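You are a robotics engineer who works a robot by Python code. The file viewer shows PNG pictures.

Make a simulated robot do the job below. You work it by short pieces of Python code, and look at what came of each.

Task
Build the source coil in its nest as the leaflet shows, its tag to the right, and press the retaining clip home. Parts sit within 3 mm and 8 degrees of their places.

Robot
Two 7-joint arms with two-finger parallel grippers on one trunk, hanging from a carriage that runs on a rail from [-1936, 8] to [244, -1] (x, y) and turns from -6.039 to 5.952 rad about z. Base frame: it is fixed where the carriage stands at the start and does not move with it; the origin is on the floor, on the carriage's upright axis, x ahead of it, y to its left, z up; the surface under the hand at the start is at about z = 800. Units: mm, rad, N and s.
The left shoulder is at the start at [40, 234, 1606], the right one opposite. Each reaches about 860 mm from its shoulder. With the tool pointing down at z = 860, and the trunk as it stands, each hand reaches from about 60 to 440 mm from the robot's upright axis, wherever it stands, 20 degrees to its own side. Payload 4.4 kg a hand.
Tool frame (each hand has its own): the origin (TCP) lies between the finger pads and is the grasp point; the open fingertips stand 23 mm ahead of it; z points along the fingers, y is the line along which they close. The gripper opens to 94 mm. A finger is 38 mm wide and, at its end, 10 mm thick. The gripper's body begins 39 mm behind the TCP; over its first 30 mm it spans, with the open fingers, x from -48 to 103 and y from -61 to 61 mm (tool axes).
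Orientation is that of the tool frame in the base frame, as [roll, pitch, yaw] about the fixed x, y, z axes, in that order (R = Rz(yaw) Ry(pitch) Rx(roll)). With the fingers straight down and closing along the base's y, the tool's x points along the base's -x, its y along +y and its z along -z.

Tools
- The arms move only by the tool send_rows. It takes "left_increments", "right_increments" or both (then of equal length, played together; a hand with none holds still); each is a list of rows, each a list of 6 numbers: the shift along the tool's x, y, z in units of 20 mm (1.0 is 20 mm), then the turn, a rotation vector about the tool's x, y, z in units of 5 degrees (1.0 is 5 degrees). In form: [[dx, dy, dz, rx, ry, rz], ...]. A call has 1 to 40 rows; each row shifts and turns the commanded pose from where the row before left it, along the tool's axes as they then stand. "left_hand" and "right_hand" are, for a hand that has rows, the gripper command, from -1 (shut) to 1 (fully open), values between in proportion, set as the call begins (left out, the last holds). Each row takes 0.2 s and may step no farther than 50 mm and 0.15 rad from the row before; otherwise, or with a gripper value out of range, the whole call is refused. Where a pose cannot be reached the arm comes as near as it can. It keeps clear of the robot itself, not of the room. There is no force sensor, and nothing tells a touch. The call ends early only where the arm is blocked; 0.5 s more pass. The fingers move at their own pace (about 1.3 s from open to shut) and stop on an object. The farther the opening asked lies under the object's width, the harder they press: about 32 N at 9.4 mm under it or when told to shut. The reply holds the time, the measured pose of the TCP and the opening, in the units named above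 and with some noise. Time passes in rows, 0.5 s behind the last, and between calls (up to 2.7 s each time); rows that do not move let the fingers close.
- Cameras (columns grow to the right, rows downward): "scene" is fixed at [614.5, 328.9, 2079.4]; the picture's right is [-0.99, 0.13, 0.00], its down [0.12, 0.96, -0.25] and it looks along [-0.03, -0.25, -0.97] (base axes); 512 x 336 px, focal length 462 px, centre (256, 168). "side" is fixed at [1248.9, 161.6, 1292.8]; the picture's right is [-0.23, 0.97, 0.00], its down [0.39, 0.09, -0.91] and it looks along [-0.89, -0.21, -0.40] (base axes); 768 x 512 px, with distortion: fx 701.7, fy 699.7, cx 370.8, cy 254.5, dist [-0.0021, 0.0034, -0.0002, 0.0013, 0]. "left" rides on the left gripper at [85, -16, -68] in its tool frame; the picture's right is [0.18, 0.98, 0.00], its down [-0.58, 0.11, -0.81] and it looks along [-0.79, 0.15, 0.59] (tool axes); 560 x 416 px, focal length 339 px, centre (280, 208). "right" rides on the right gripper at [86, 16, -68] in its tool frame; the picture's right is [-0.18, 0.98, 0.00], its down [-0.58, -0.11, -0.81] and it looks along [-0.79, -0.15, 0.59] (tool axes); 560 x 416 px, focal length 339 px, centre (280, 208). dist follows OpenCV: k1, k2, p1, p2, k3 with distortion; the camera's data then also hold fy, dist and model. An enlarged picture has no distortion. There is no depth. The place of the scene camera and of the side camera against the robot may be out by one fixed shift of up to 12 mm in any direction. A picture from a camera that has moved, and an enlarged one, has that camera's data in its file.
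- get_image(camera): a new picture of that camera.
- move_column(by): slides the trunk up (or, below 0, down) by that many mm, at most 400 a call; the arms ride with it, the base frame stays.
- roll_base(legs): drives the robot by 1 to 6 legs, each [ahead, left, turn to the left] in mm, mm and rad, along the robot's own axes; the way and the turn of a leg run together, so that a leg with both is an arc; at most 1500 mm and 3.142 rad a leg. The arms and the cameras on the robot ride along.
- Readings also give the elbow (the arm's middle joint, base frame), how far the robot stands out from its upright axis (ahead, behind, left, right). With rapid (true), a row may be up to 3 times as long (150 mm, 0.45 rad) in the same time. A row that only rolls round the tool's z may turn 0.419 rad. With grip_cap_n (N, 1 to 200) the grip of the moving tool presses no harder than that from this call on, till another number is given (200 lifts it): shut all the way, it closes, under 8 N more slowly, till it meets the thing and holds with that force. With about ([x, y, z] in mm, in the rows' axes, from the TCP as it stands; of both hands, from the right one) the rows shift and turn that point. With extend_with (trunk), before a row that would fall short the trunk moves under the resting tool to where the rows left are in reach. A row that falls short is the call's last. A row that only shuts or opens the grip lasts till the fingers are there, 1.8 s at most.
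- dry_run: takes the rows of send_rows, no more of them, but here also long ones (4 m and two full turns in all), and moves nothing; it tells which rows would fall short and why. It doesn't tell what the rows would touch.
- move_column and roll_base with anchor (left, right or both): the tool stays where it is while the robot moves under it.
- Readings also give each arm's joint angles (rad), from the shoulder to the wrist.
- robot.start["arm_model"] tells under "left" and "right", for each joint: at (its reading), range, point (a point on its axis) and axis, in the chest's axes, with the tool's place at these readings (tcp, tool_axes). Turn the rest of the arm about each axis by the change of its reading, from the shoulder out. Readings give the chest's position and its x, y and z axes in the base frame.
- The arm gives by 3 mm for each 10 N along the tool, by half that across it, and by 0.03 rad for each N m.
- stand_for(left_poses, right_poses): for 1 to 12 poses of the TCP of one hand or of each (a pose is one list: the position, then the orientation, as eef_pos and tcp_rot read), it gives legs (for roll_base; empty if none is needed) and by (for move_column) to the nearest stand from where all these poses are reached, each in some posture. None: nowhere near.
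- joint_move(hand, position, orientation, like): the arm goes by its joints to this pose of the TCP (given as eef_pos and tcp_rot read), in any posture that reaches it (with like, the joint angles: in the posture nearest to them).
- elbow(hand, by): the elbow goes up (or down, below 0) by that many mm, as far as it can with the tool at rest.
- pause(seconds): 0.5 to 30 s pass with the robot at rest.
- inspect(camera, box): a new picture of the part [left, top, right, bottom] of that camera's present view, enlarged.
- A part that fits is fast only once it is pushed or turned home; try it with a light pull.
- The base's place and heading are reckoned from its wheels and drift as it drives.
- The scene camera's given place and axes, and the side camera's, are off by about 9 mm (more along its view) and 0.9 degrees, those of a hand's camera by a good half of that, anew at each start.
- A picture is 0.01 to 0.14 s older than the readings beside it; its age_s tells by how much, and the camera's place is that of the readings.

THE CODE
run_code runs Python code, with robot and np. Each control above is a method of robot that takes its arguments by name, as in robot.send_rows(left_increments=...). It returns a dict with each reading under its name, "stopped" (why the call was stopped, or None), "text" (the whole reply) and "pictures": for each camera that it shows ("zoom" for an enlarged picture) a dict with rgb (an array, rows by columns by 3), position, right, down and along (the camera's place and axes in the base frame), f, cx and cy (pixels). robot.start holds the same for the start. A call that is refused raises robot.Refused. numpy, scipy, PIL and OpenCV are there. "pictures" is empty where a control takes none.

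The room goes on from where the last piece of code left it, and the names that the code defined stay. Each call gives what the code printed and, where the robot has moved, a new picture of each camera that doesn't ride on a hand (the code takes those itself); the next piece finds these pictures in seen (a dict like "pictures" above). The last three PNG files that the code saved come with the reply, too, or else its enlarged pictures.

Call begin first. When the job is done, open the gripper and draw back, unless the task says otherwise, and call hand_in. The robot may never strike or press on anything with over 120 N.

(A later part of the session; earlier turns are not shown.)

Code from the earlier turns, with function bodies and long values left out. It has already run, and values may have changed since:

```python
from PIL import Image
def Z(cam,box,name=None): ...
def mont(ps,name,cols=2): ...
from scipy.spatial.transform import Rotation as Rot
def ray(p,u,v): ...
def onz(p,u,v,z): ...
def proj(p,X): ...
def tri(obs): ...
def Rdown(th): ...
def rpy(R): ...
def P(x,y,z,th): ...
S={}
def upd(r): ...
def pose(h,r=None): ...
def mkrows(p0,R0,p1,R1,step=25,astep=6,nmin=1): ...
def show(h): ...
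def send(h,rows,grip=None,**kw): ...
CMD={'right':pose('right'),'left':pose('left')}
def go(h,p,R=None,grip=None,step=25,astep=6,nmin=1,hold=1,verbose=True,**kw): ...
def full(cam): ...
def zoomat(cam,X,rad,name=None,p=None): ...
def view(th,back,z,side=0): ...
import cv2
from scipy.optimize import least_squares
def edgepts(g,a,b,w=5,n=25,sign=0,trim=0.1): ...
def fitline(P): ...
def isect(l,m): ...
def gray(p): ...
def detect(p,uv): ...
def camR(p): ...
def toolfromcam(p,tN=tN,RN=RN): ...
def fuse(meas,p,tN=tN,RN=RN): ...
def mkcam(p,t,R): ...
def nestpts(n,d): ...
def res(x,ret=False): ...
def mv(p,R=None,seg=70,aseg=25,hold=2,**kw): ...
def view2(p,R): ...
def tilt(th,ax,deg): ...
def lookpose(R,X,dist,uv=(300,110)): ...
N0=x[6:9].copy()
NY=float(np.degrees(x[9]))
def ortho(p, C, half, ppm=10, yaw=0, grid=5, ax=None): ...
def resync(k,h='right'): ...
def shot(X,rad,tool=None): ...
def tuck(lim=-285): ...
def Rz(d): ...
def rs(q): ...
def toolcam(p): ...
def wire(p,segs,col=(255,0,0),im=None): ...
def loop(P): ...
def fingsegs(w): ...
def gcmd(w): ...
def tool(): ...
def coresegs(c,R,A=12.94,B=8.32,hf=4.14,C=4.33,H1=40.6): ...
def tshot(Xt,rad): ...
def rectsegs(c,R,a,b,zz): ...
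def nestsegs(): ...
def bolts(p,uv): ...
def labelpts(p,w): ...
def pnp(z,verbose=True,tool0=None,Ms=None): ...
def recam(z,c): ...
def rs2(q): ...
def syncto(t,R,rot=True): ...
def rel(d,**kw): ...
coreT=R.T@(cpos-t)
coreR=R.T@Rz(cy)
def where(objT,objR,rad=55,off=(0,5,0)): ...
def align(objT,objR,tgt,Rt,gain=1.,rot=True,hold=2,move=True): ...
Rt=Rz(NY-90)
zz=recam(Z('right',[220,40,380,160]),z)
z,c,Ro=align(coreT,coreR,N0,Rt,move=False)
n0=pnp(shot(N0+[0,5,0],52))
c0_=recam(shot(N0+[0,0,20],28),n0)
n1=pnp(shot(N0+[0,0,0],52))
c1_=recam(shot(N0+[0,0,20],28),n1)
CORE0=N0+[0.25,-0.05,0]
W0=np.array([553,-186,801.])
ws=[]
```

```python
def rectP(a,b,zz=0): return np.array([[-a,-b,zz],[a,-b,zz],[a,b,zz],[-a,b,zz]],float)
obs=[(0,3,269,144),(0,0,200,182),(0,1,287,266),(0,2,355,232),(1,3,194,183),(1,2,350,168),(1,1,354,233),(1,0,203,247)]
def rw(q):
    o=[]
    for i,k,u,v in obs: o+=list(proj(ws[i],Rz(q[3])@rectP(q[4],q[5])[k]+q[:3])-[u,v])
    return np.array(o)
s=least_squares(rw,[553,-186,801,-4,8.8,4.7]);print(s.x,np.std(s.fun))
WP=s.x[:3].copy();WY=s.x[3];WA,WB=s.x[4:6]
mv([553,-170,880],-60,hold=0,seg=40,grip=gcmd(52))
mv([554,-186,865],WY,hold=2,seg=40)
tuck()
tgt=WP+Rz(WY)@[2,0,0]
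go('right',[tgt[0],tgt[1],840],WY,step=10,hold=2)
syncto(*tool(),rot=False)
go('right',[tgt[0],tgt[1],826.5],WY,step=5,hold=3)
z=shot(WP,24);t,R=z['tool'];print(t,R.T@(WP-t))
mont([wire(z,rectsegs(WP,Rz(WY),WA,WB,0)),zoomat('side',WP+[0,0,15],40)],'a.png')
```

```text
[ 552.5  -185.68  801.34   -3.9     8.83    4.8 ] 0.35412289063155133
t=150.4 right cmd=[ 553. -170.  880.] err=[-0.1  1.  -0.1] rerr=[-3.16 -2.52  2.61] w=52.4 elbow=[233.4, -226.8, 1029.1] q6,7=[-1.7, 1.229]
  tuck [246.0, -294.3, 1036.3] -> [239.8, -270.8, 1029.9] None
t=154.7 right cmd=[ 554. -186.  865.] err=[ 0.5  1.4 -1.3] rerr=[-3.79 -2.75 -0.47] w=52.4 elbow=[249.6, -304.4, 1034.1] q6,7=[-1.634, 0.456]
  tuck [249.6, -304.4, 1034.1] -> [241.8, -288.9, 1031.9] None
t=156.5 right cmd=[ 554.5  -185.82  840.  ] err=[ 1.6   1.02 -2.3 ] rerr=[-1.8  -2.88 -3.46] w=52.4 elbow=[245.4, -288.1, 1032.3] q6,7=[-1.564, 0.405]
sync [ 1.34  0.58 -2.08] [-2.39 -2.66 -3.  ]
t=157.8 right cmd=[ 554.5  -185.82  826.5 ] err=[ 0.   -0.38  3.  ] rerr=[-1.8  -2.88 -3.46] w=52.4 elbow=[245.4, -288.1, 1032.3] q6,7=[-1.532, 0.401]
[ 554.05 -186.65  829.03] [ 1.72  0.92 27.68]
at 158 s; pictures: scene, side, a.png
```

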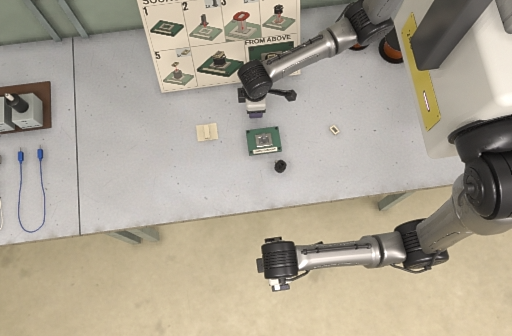

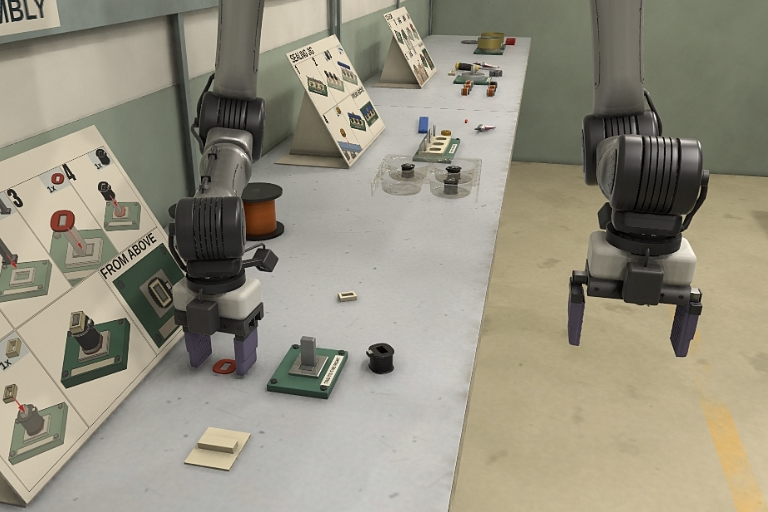

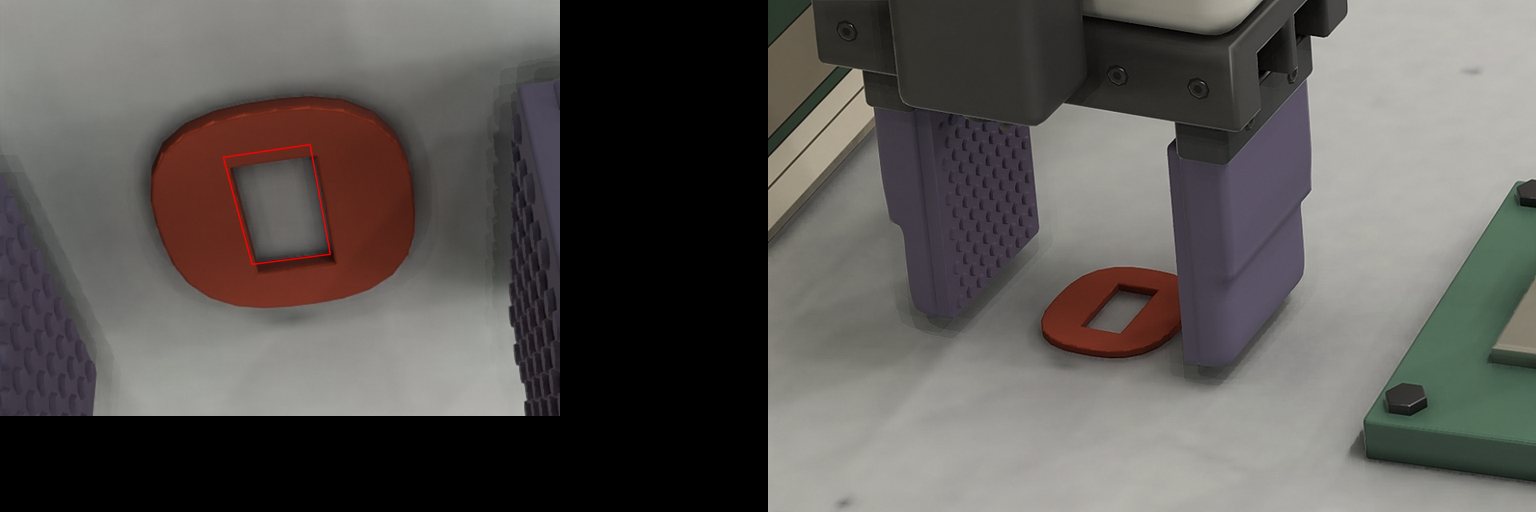

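```python
from scipy.spatial import ConvexHull
def sdist(poly,P):
    eq=ConvexHull(poly).equations
    return (P@eq[:,:2].T+eq[:,2]).max(1)
def supere(a,b,n,zz,k=72):
    t=np.arange(k)*2*np.pi/k;c,s=np.cos(t),np.sin(t)
    r=(np.abs(c/a)**n+np.abs(s/b)**n)**(-1/n)
    return np.c_[r*c,r*s,np.full(k,zz)]
def subcont(f,lev,up=3):
    g=cv2.resize(f.astype(np.float32),None,fx=up,fy=up,interpolation=cv2.INTER_LINEAR)
    cs,hi=cv2.findContours((g>lev).astype(np.uint8),cv2.RETR_CCOMP,cv2.CHAIN_APPROX_NONE)
    return [(c[:,0]+.5)/up for c in cs],hi[0],[cv2.contourArea(c) for c in cs]
def redcont(p,excl=True):
    rgb=cv2.GaussianBlur(p['rgb'].astype(np.float32),(0,0),.8)
    f=(rgb[...,0]-rgb[...,1])/(rgb.sum(2)+30)
    cs,hi,ar=subcont(f,.13)
    k=int(np.argmax(ar));outer=cs[k][::8]
    ch=[i for i in range(len(cs)) if hi[i][3]==k]
    inner=cs[max(ch,key=lambda i:ar[i])][::4] if ch else np.zeros((0,2))
    pur=(rgb[...,2]-rgb[...,1]>4)&(rgb[...,2]>rgb[...,0]-2)
    pur=cv2.dilate(cv2.morphologyEx(pur.astype(np.uint8),cv2.MORPH_OPEN,np.ones((3,3),np.uint8)),np.ones((13,13),np.uint8))>0
    H,W=f.shape
    ok=lambda P:P[(P.min(1)>2)&(P[:,0]<W-2)&(P[:,1]<H-2)&~pur[np.minimum(P[:,1].astype(int),H-1),np.minimum(P[:,0].astype(int),W-1)]]
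    return ok(outer),ok(inner)
def wres(p,cont,c,R,d):
    a,b,n,sa,sb,th=d
    T=lambda L:proj(p,L@R.T+c)
    o=sdist(T(np.r_[supere(a,b,n,0),supere(a,b,n,-th)]),cont[0])
    if len(cont[1])==0: return o
    i=np.maximum(sdist(T(rectP(sa,sb)),cont[1]),sdist(T(rectP(sa,sb,-th)),cont[1]))
    return np.r_[o,i]
zs=ws+[z];conts=[redcont(w) for w in zs]
def f_(q): return np.concatenate([wres(zs[i],conts[i],WP+q[7+3*i:10+3*i],Rz(q[6]),q[:6]) for i in range(3)]+[q[7:13]/.1,q[13:]/2])
s=least_squares(f_,np.r_[16,15,2.6,8.8,4.8,1.6,WY,np.zeros(9)],loss='soft_l1');print(s.x,np.std(s.fun))
WD=s.x[:6].copy();WY=s.x[6]
def wfit(c0,R0,free_tilt=False,rad=22):
    p=tshot(c0,rad);cont=redcont(p)
    def mk(q): return c0+q[:3],Rot.from_rotvec(np.radians(q[3:6])).as_matrix()@R0
    def f(q): return np.r_[wres(p,cont,*mk(q),WD),q[3:5]/(1. if free_tilt else .003)]
    s=least_squares(f,np.zeros(6),loss='soft_l1');c,R=mk(s.x)
    print('washer in tool',c,'rot',Rot.from_matrix(R@np.diag([-1.,1,-1])).as_rotvec(degrees=True),'rms',np.std(s.fun).round(2))
    return c,R,p
def wsegs(c,R): return rectsegs(c,R,WD[3],WD[4],0)+loop(list(supere(*WD[:3],0)@R.T+c))
wT,wR,p=wfit(R.T@(WP-t),np.diag([-1.,1,-1]))
Image.fromarray(wire(p,wsegs(wT,wR),(0,255,0))).save('a.png')
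```

```text
[15.9  14.88  2.63  8.73  4.77  1.47 -3.85  0.12 -0.19 -0.26  0.05  0.31  0.38  1.23  0.31  0.37] 0.3451289870418948
washer in tool [ 0.38  1.3  27.45] rot [-0.   0.  -0.3] rms 0.45
at 158 s; pictures: a.png
```

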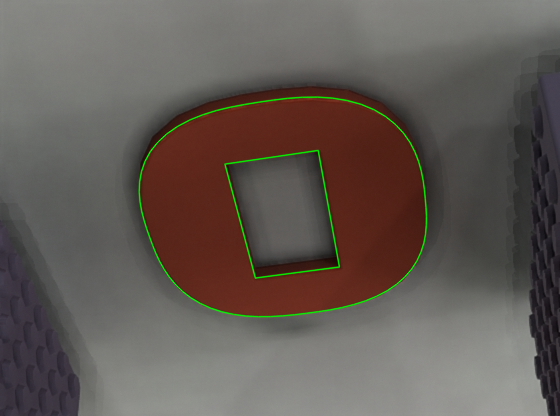

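```python
def relT(d,**kw):
    return rel(CMD['right'][1]@np.array(d,float),**kw)
relT([-0.5,1.2,3.5],grip=gcmd(38),hold=3,verbose=False)
wT,wR,p=wfit(wT+[.5,-1.2,-3.5],wR)
for i in range(4):
    relT([0,0,0.9],hold=2,verbose=False)
    old=wT.copy()
    wT,wR,p=wfit(wT,wR)
    print(S['right_eef_pos'])
    if wT[2]<21.7 : break
mont([wire(p,wsegs(wT,wR),(0,255,0)),zoomat('side',WP+[0,0,10],30)],'a.png')
```

```text
washer in tool [ 1.47  0.09 23.59] rot [-0.    0.   -0.29] rms 0.45
washer in tool [ 1.41 -0.36 22.75] rot [-0.    0.   -0.29] rms 0.53
[555.0, -184.9, 823.1]
washer in tool [ 1.52 -0.38 22.1 ] rot [-0.    0.   -0.34] rms 0.53
[555.1, -186.6, 823.6]
washer in tool [ 1.57 -0.38 22.01] rot [-0.    0.   -0.29] rms 0.49
[555.2, -186.6, 823.5]
washer in tool [ 1.63 -0.45 21.94] rot [ 0.    0.   -0.23] rms 0.48
[555.2, -186.5, 823.5]
at 162 s; pictures: scene, side, a.png
```

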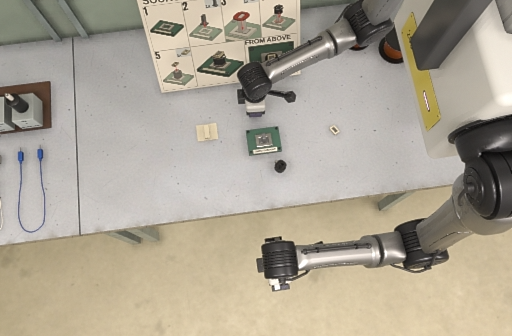

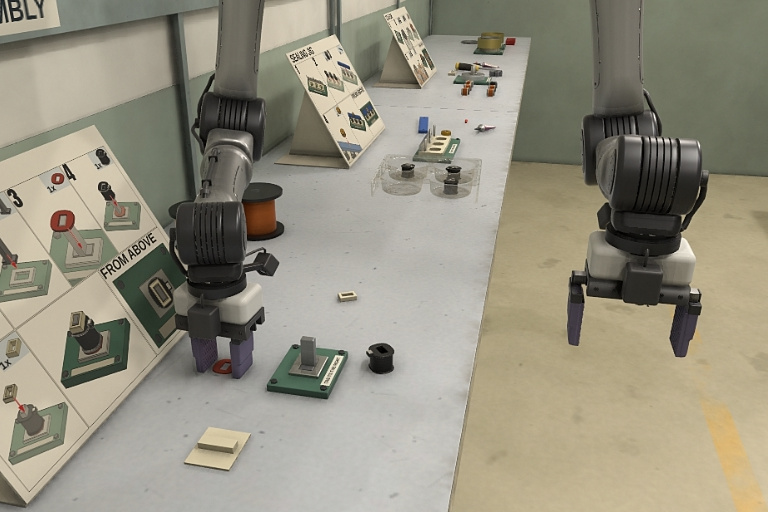

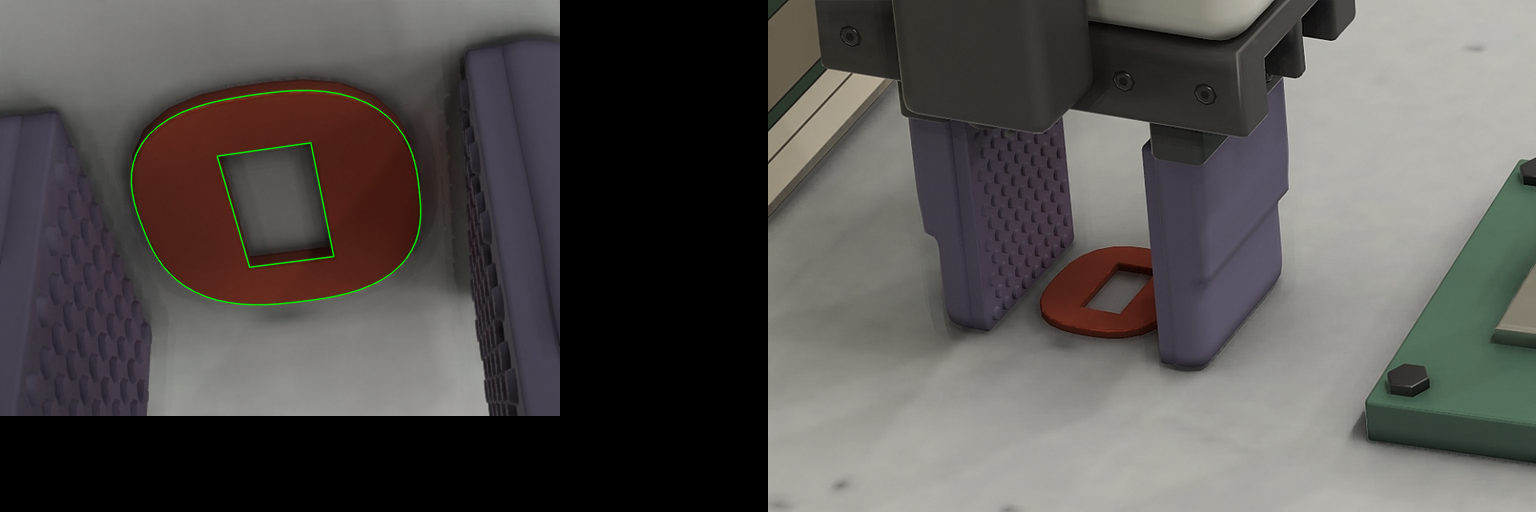

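```python
relT([0,-0.2,-1.6],hold=2,verbose=False)
wT,wR,p0_=wfit(wT,wR)
rel([0,0,0],grip=-1,hold=10,grip_cap_n=8)
wT,wR,p1_=wfit(wT,wR,True)
a=wire(p1_,wsegs(wT,wR),(0,255,0))
rel([0,0,10],step=3,hold=2)
wT,wR,p2_=wfit(wT,wR,True)
mont([a,wire(p2_,wsegs(wT,wR),(0,255,0)),zoomat('side',WP+[0,0,15],30)],'a.png')
```

```text
washer in tool [ 1.67 -0.48 22.08] rot [ 0.    0.   -0.28] rms 0.5
t=165.4 right cmd=[ 555.06 -184.85  821.  ] err=[ 0.14 -1.55  2.6 ] rerr=[-1.66 -0.89 -3.46] w=29.6 elbow=[246.9, -287.8, 1033.2] q6,7=[-1.517, 0.4]
washer in tool [ 1.85  0.12 21.72] rot [ 0.03  0.3  -0.03] rms 0.81
t=166.7 right cmd=[ 555.06 -184.85  831.  ] err=[ 0.14 -0.75  2.4 ] rerr=[-0.73 -1.95 -5.46] w=29.6 elbow=[245.2, -286.3, 1034.9] q6,7=[-1.548, 0.403]
washer in tool [ 1.51  0.09 22.08] rot [ 0.07 -0.03  0.02] rms 0.7
at 167 s; pictures: scene, side, a.png
```

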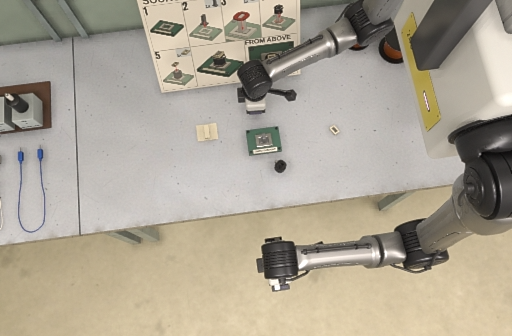

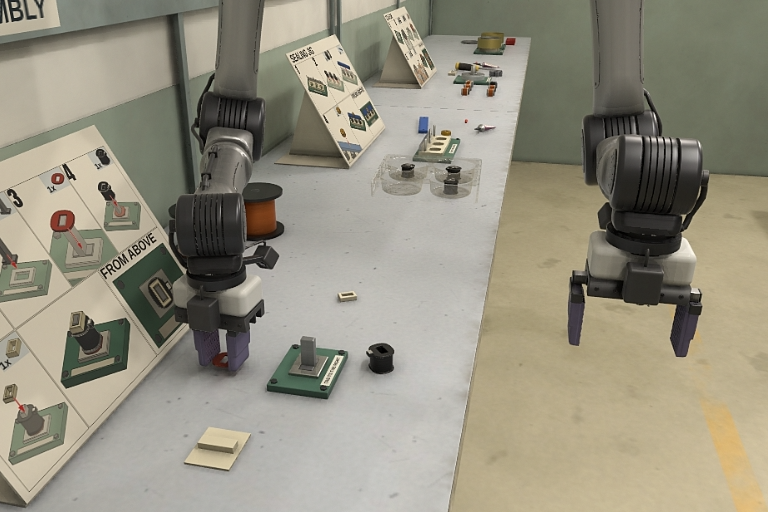

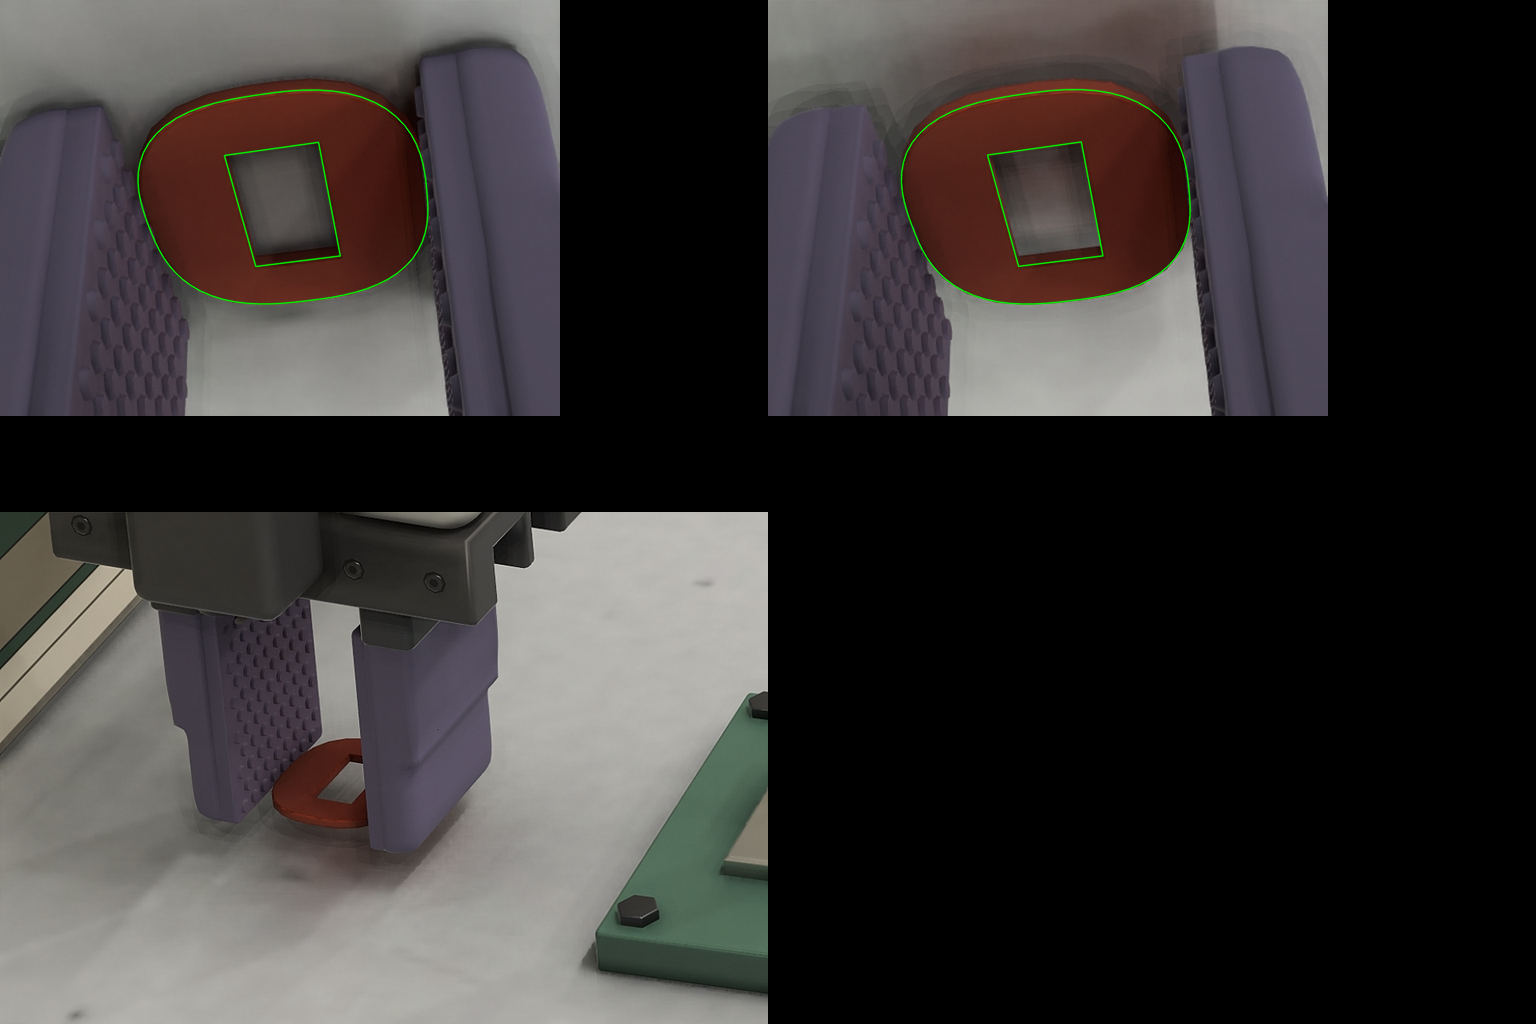

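```python
wT=np.array([1.55,0.1,22.06])
mv([553,-180,860],-45,hold=0,step=10,astep=4)
mv([550,-160,888],NY-90,hold=0,step=10,astep=4)
print(S['right_grip_width'])
Rp=Rdown(NY-90)
pt=CORE0+[0,0,52]-Rp@wT
mv(pt,Rp,hold=3,step=10,astep=4)
wT2,wR2,p2_=wfit(wT,wR,True)
z,c,Ro=align(wT,wR,CORE0+[0,0,50],Rt,move=False)
mont([wire(p2_,wsegs(wT,wR),(0,255,0)),wire(z,nestsegs()+coresegs(CORE0,Rt)),zoomat('side',N0+[0,0,35],40)],'a.png')
```

```text
tuck [245.2, -286.3, 1034.9] -> [240.6, -269.8, 1030.8] None
t=170.7 right cmd=[ 553. -180.  860.] err=[0.8 1.1 1. ] rerr=[-3.95 -1.7   0.8 ] w=29.6 elbow=[227.5, -206.2, 1029.3] q6,7=[-1.642, 0.853]
t=173.8 right cmd=[ 550. -160.  888.] err=[-1.3 -0.2  0.3] rerr=[-4.    0.43 -1.04] w=29.6 elbow=[221.7, -165.5, 1037.5] q6,7=[-1.705, 1.571]
29.6
t=176.9 right cmd=[544.07 -78.97 883.85] err=[1.23 1.47 0.85] rerr=[1.   0.59 0.96] w=29.6 elbow=[227.4, -162.7, 1035.6] q6,7=[-1.696, 1.81]
washer in tool [ 1.43  0.05 22.16] rot [ 0.1  -0.05 -0.08] rms 0.83
obj-N0 [ 0.97 -0.09 53.15] rot err deg [-0.02  0.12 -0.  ]
at 177 s; pictures: scene, side, a.png
```

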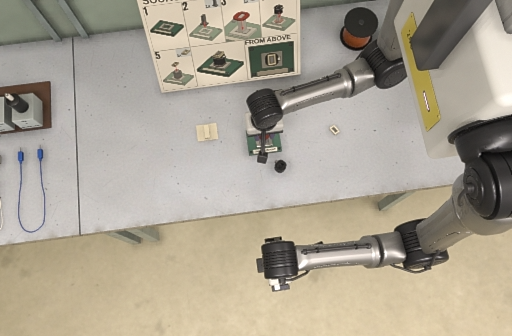

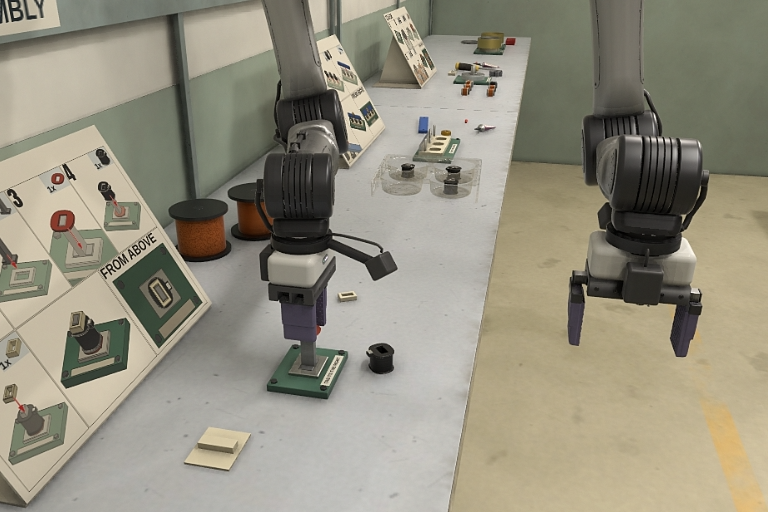

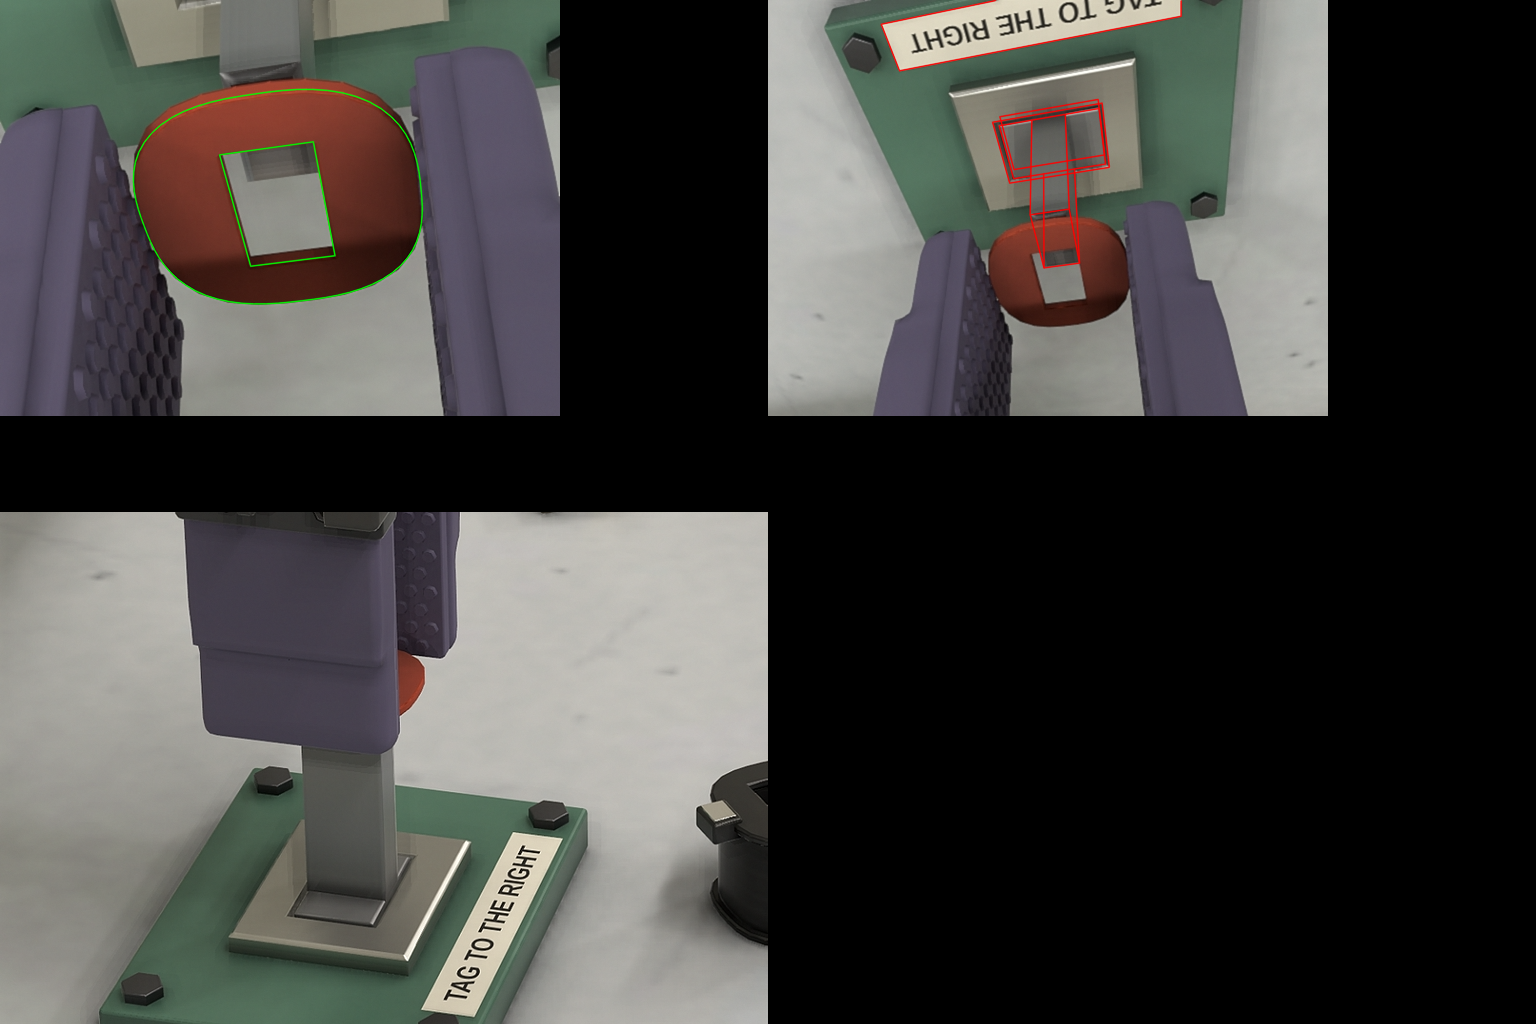

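```python
wT=np.array([1.5,0.06,22.1])
align(wT,wR,CORE0+[0,0,48],Rt,gain=0.8,rot=False)
align(wT,wR,CORE0+[0,0,44.5],Rt,gain=0.8,rot=False)
z,c,Ro=align(wT,wR,CORE0+[0,0,44.5],Rt,move=False)
zz=recam(tshot(wT,15),z)
mont([wire(zz,coresegs(CORE0,Rt)),zz],'a.png')
```

```text
obj-N0 [ 0.93 -0.13 53.13] rot err deg [-0.02  0.11  0.  ]
obj-N0 [-0.08  1.19 49.54] rot err deg [-0.07  0.08  0.  ]
obj-N0 [-0.13 -0.01 45.52] rot err deg [ 0.    0.14 -0.01]
at 178 s; pictures: scene, side, a.png
```

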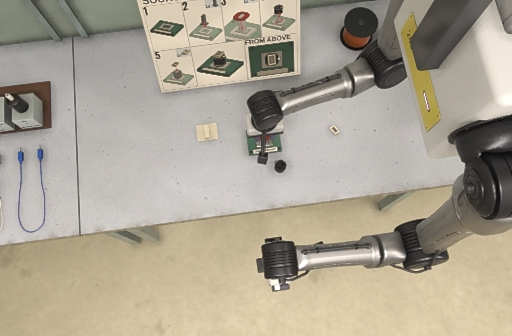

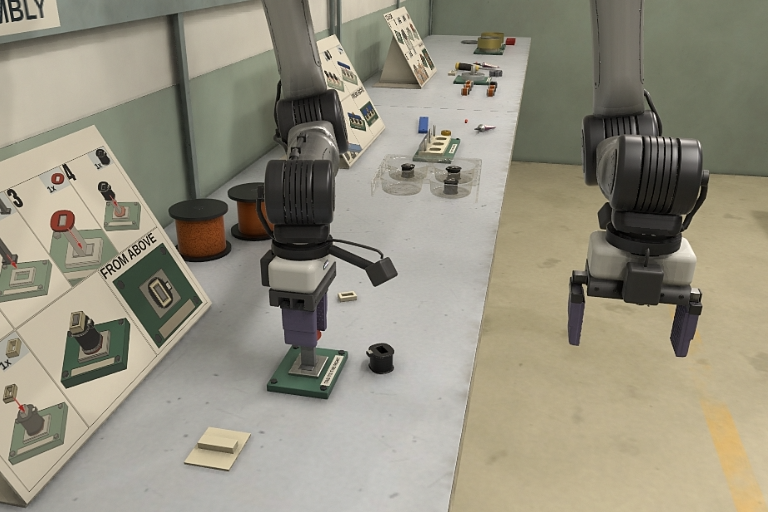

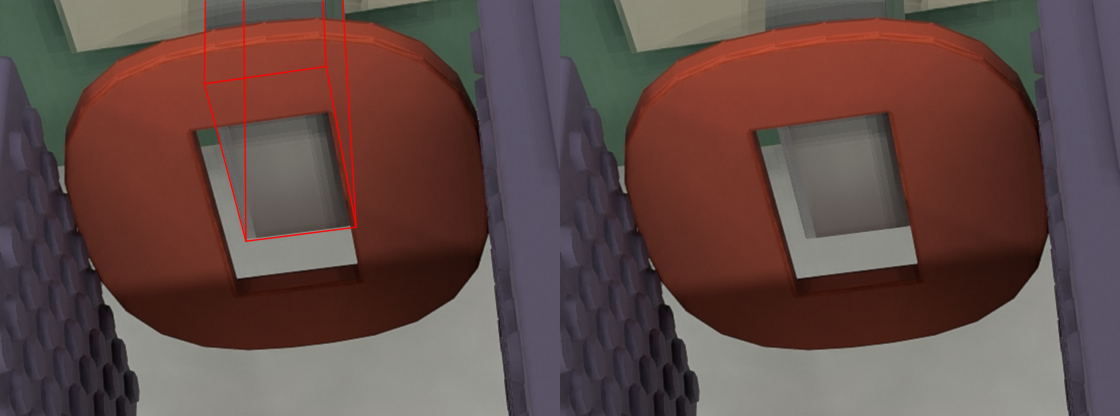

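```python
def stepdown(objT,objR,dz,tgt,g=0.5,dead=0.25):
    z,c,Ro=where(objT,objR);e=(tgt-c)[:2];e=np.where(np.abs(e)>dead,e*g,0)
    rel([e[0],e[1],-dz],hold=2,verbose=False,step=2.5)
    z,c,Ro=where(objT,objR);print('obj-N0',c-N0,'w',S['right_grip_width']);return z,c,Ro
for dz in(1.2,1.2,1.2,1.5):
    z,c,Ro=stepdown(wT,wR,dz,CORE0+[0,0.15,0])
zz=recam(tshot(wT,18),z)
mont([wire(zz,coresegs(CORE0,Rt)+wsegs(c,Ro),(0,255,0)),zz],'a.png')
```

```text
obj-N0 [ 0.31 -0.1  43.92] w 29.6
obj-N0 [ 0.3  -0.08 42.8 ] w 29.6
obj-N0 [ 0.41 -0.05 41.21] w 29.6
obj-N0 [ 0.46 -0.05 40.22] w 29.6
at 181 s; pictures: scene, side, a.png
```

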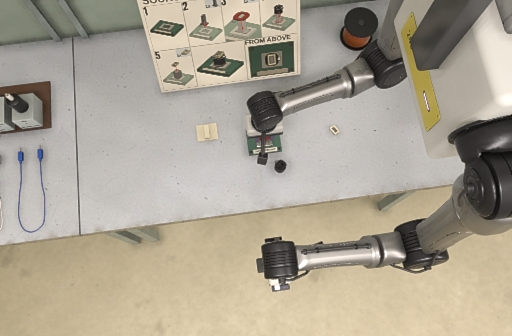

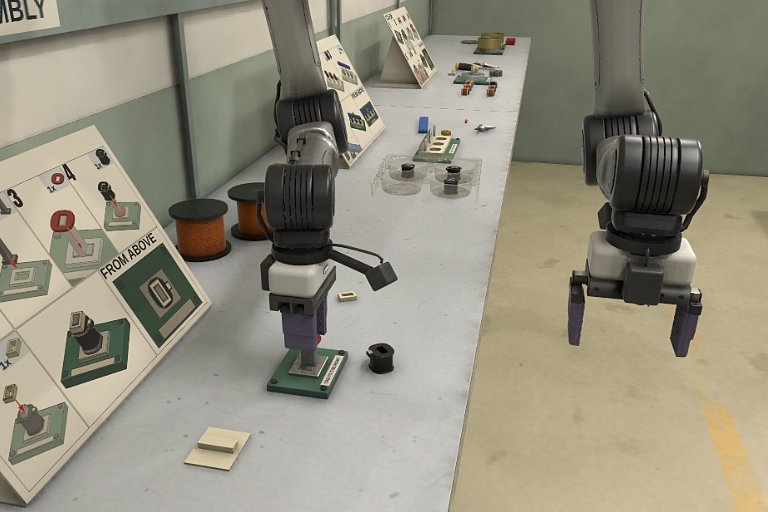

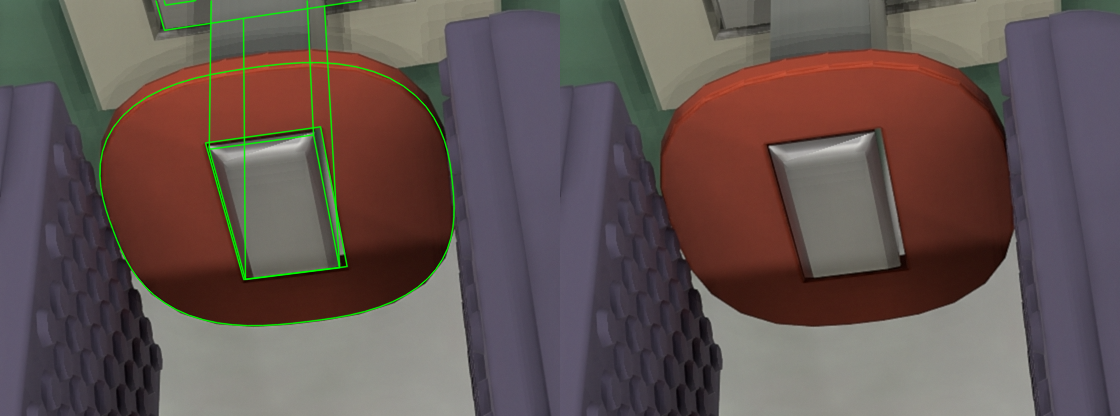

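```python
ims=[]
for i in range(12):
    dz=min(4.,(c-N0)[2]-6.3)
    if dz<0.3: break
    z,c,Ro=stepdown(wT,wR,dz,CORE0+[0,0.1,0],g=0.4,dead=0.3)
    if i%3==0:
        zz=recam(tshot(wT,20),z);ims.append(wire(zz,wsegs(c,Ro),(0,255,0)))
zz=recam(tshot(wT,20),z);ims.append(wire(zz,wsegs(c,Ro),(0,255,0)))
mont(ims,'a.png');zoomat('side',N0+[0,0,15],40,'b.png');
```

```text
obj-N0 [ 0.5   0.01 35.63] w 29.6
obj-N0 [ 0.45  0.04 31.37] w 29.6
obj-N0 [ 0.42 -0.41 27.62] w 29.6
obj-N0 [ 0.42 -0.22 23.76] w 29.6
obj-N0 [ 0.32 -0.1  19.83] w 29.6
obj-N0 [ 0.38 -0.06 15.96] w 29.6
obj-N0 [ 0.17  0.03 12.03] w 29.6
obj-N0 [ 0.36 -0.87  8.15] w 29.6
obj-N0 [0.35 0.06 6.17] w 29.6
at 189 s; pictures: scene, side, a.png, b.png
```

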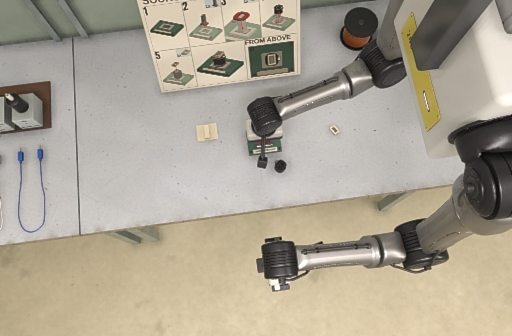

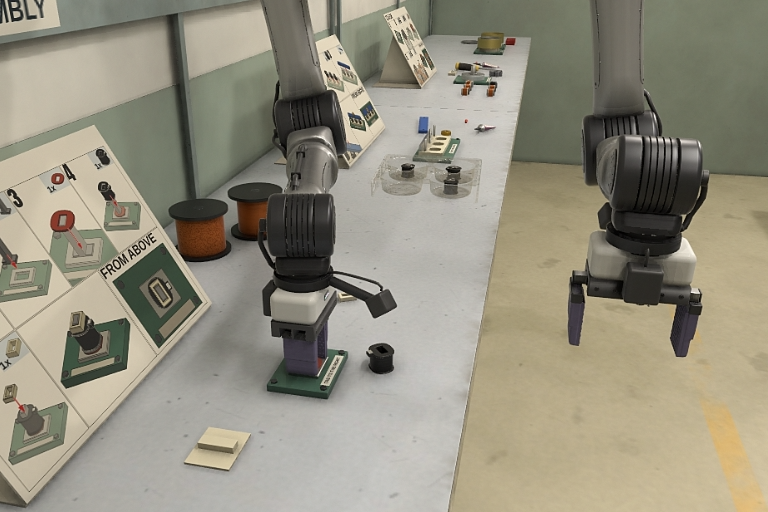

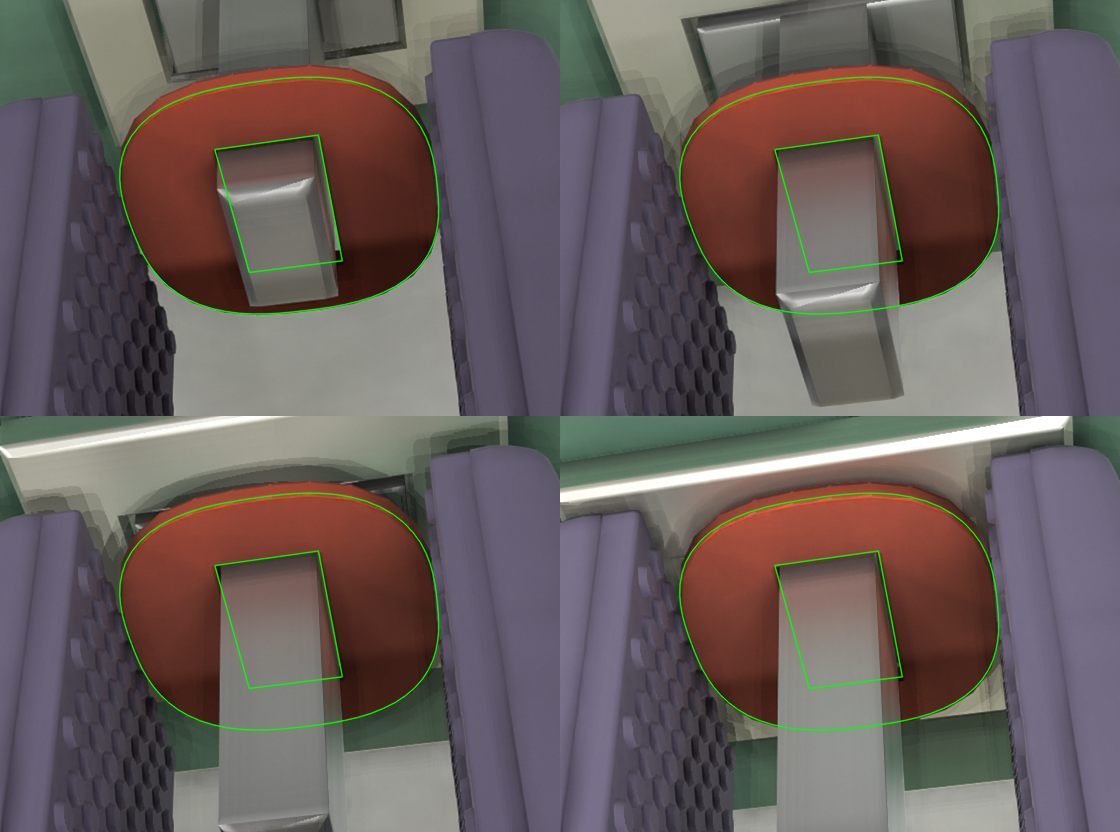

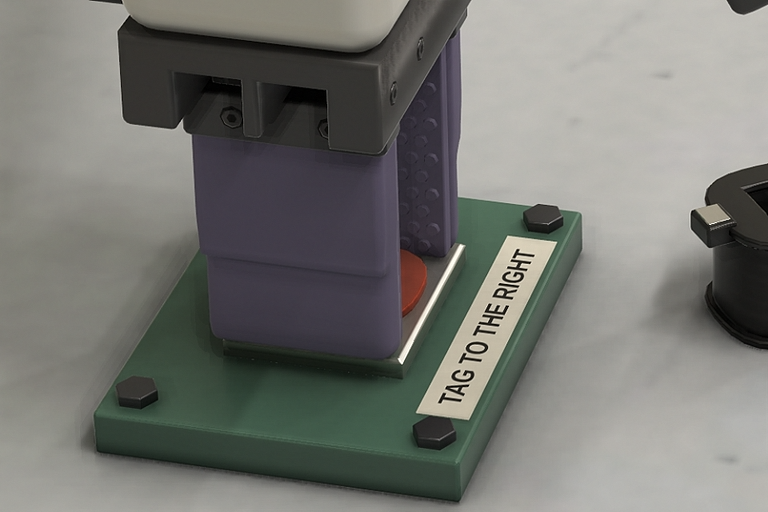

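```python
rel([0,0,-0.3],hold=1,verbose=False)
rel([0,0,0],grip=gcmd(46),hold=5)
rel([0,0,58],step=12,hold=1)
mv([544,-45,898],-90,grip=1,hold=4,grip_cap_n=200)
n0=pnp(shot(N0+[0,5,0],52));c0_=recam(shot(N0+[0,0,15],28),n0)
syncto(*n0['tool'])
CO=np.array([506,5,815.])
ks=[]
mv([506,40,895],-90,hold=3);ks.append(shot(CO,30))
mv([480,30,890],-45,hold=3);ks.append(shot(CO,30))
mv([468,5,885],0,hold=3);ks.append(shot(CO,30))
mont([wire(c0_,coresegs(CORE0,Rt)[8:]+wsegs(CORE0+[0,0,5.7],Rt),(0,255,0))]+ks,'a.png')
zoomat('side',N0+[0,0,15],40,'b.png');
```

```text
t=191.5 right cmd=[543.98 -79.35 836.46] err=[-1.08  0.75  1.24] rerr=[1.   0.59 0.96] w=46.2 elbow=[231.1, -163.2, 1035.4] q6,7=[-1.555, 1.819]
t=193.0 right cmd=[543.98 -79.35 894.46] err=[-1.28  0.55 -1.26] rerr=[1.   0.59 0.96] w=46.2 elbow=[228.0, -159.7, 1041.2] q6,7=[-1.723, 1.805]
t=194.2 right cmd=[544. -45. 898.] err=[1.8 0.5 0.9] rerr=[-4.    0.59  3.2 ] w=93.8 elbow=[241.6, -153.5, 1039.8] q6,7=[-1.733, 1.895]
pnp n [10, 40, 10, 40] bolts [-0.48 -0.33 -0.35  0.14  0.25 -0.22  0.14 -0.25] corr [-0.33  0.7   0.01  1.3   0.51 -0.26] rms 0.2
sync [1.05 1.42 0.57] [-1.76  0.02  3.45]
t=196.1 right cmd=[506.  40. 895.] err=[ 0.  -0.5  1.4] rerr=[-3.   0.6 -5.8] w=93.8 elbow=[245.6, -156.3, 1038.7] q6,7=[-1.726, 2.211]
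t=198.7 right cmd=[480.  30. 890.] err=[-1.3 -0.6  0.3] rerr=[-2.54  3.96 -2.19] w=93.8 elbow=[271.9, -222.7, 1030.1] q6,7=[-1.731, 1.674]
t=201.4 right cmd=[468.   5. 885.] err=[-0.3 -0.1 -0.2] rerr=[-0.59 -1.   -3.59] w=93.8 elbow=[314.7, -287.4, 1042.3] q6,7=[-1.679, 1.11]
at 201 s; pictures: scene, side, a.png, b.png
```

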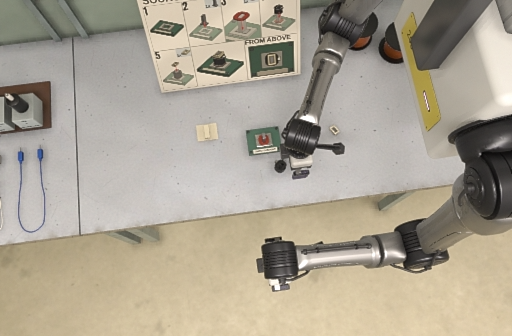

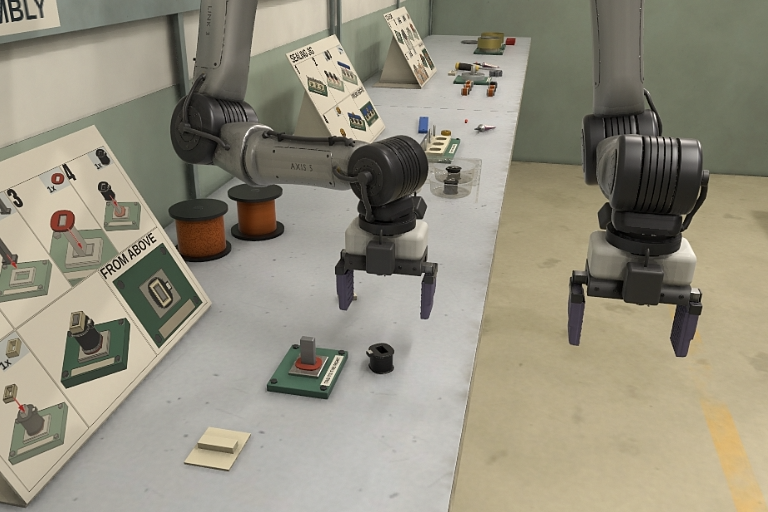

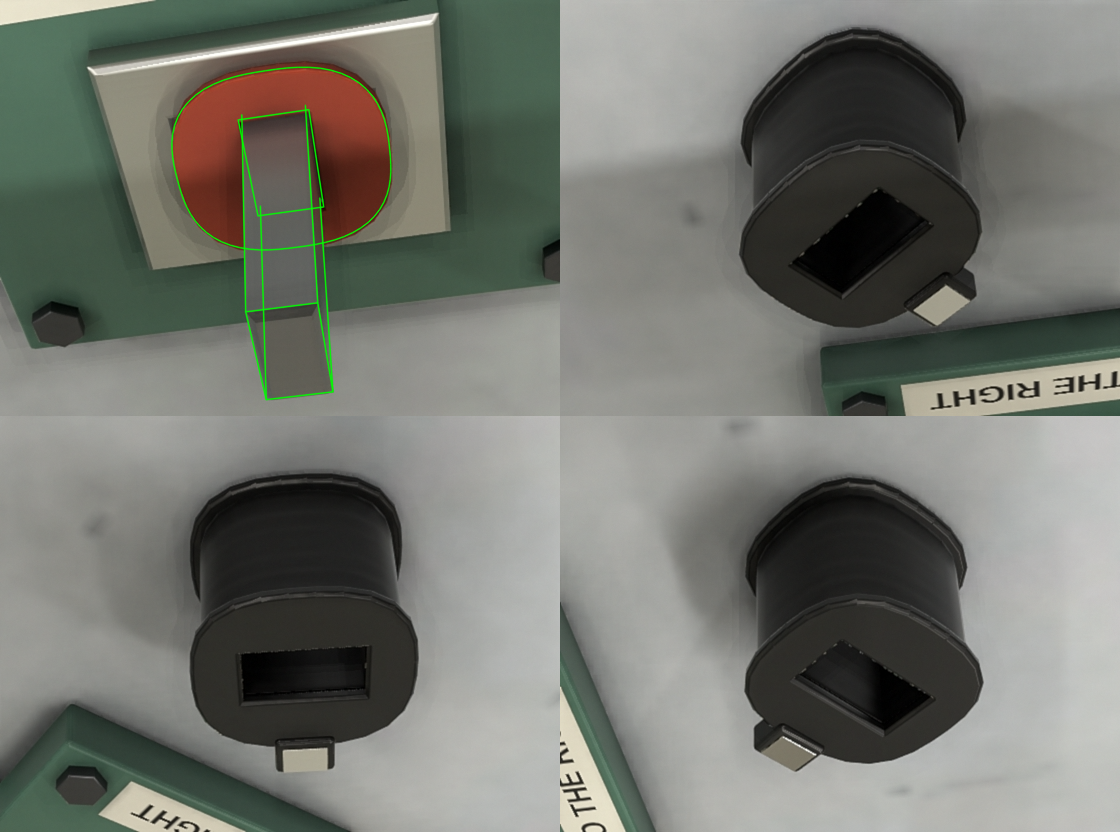

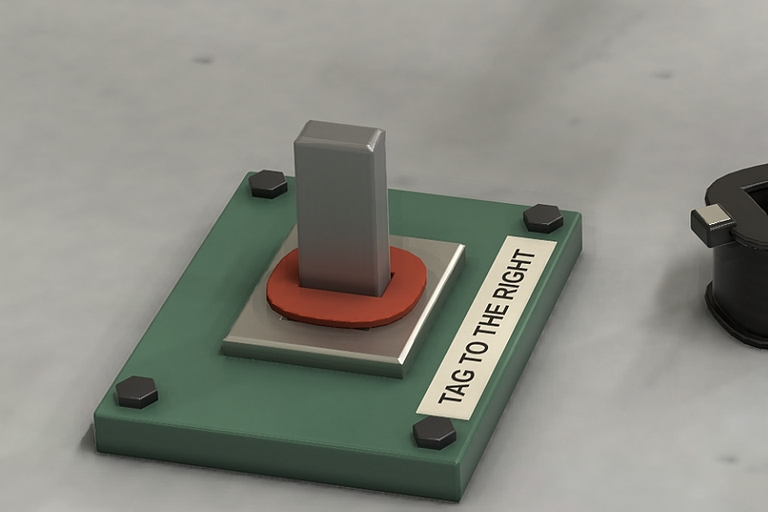

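```python
tuck()
obs=[(0,3,318,187),(0,2,374,224),(0,1,283,297),(0,0,229,263),(1,0,238,238),(1,3,370,230),(1,2,370,282),(1,1,239,290),(2,0,281,225),(2,3,375,283),(2,2,326,319),(2,1,233,263)]
def rw(q):
    o=[]
    for i,k,u,v in obs: o+=list(proj(ks[i],Rz(q[3])@rectP(q[4],q[5])[k]+q[:3]+q[6+3*i:9+3*i])-[u,v])
    return np.r_[o,q[6:]/.5]
s=least_squares(rw,np.r_[506,5,827,-51,5,9,np.zeros(9)]);print(s.x,np.std(s.fun))
KP=s.x[:3].copy();KY=s.x[3];KS=s.x[4:6].copy();koff=s.x[6:].reshape(3,3)
def darkcont(p,lev=85):
    rgb=cv2.GaussianBlur(p['rgb'].astype(np.float32),(0,0),.8)
    f=-(rgb.mean(2)+6*np.maximum(rgb[...,1]-rgb[...,0]-3,0)+6*np.maximum(rgb[...,2]-rgb[...,1]-3,0))
    cs,hi,ar=subcont(f,-lev)
    return cs[int(np.argmax(ar))][::8]
kc=[darkcont(k) for k in ks]
def ksil(p,c,R,d,P):
    a,b,n,H,tf,ins=d
    T=lambda L:proj(p,L@R.T+c)
    top=sdist(T(np.r_[supere(a,b,n,-.3),supere(a,b,n,-tf)]),P)
    bot=sdist(T(np.r_[supere(a,b,n,-H+.3),supere(a,b,n,-H+tf)]),P)
    mid=sdist(T(np.r_[supere(a-ins,b-ins,n,-H+tf),supere(a-ins,b-ins,n,-tf)]),P)
    return np.minimum(np.minimum(top,bot),mid)
def f_(q): return np.concatenate([ksil(ks[i],KP+koff[i]+q[6:9],Rz(KY+q[9]),q[:6],kc[i]) for i in range(3)])
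s=least_squares(f_,[15,16,2.6,27,1.5,1.5,0,0,0,0],loss='cauchy');print(s.x,np.median(np.abs(s.fun)))
KD=s.x[:6].copy();print('bottom z',KP[2]+s.x[8]-KD[3])
def ksegs(c,R): return rectsegs(c,R,KS[0],KS[1],0)+loop(list(supere(*KD[:3],-.3)@R.T+c))+loop(list(supere(*KD[:3],-KD[3]+.3)@R.T+c))
br=lambda p:dict(p,rgb=(255*(p['rgb']/255.)**.55).astype(np.uint8))
mont([wire(br(ks[i]),ksegs(KP+koff[i],Rz(KY))) for i in range(3)]+[br(zoomat('side',KP-[0,0,12],25))['rgb'][48:464,104:664]],'a.png')
```

```text
tuck [314.7, -287.4, 1042.3] -> [278.9, -263.3, 1035.1] None
[508.4    7.38 825.76 -50.83   5.04   9.07   0.24   0.17  -0.15  -0.44  -0.37   0.19   0.2    0.2   -0.04] 0.7468725630952459
[14.9  15.92  2.62 25.66  1.14  1.94 -0.02 -0.31 -0.3  -0.55] 1.1728854138028026
bottom z 799.8016321444865
at 202 s; pictures: scene, side, a.png
```

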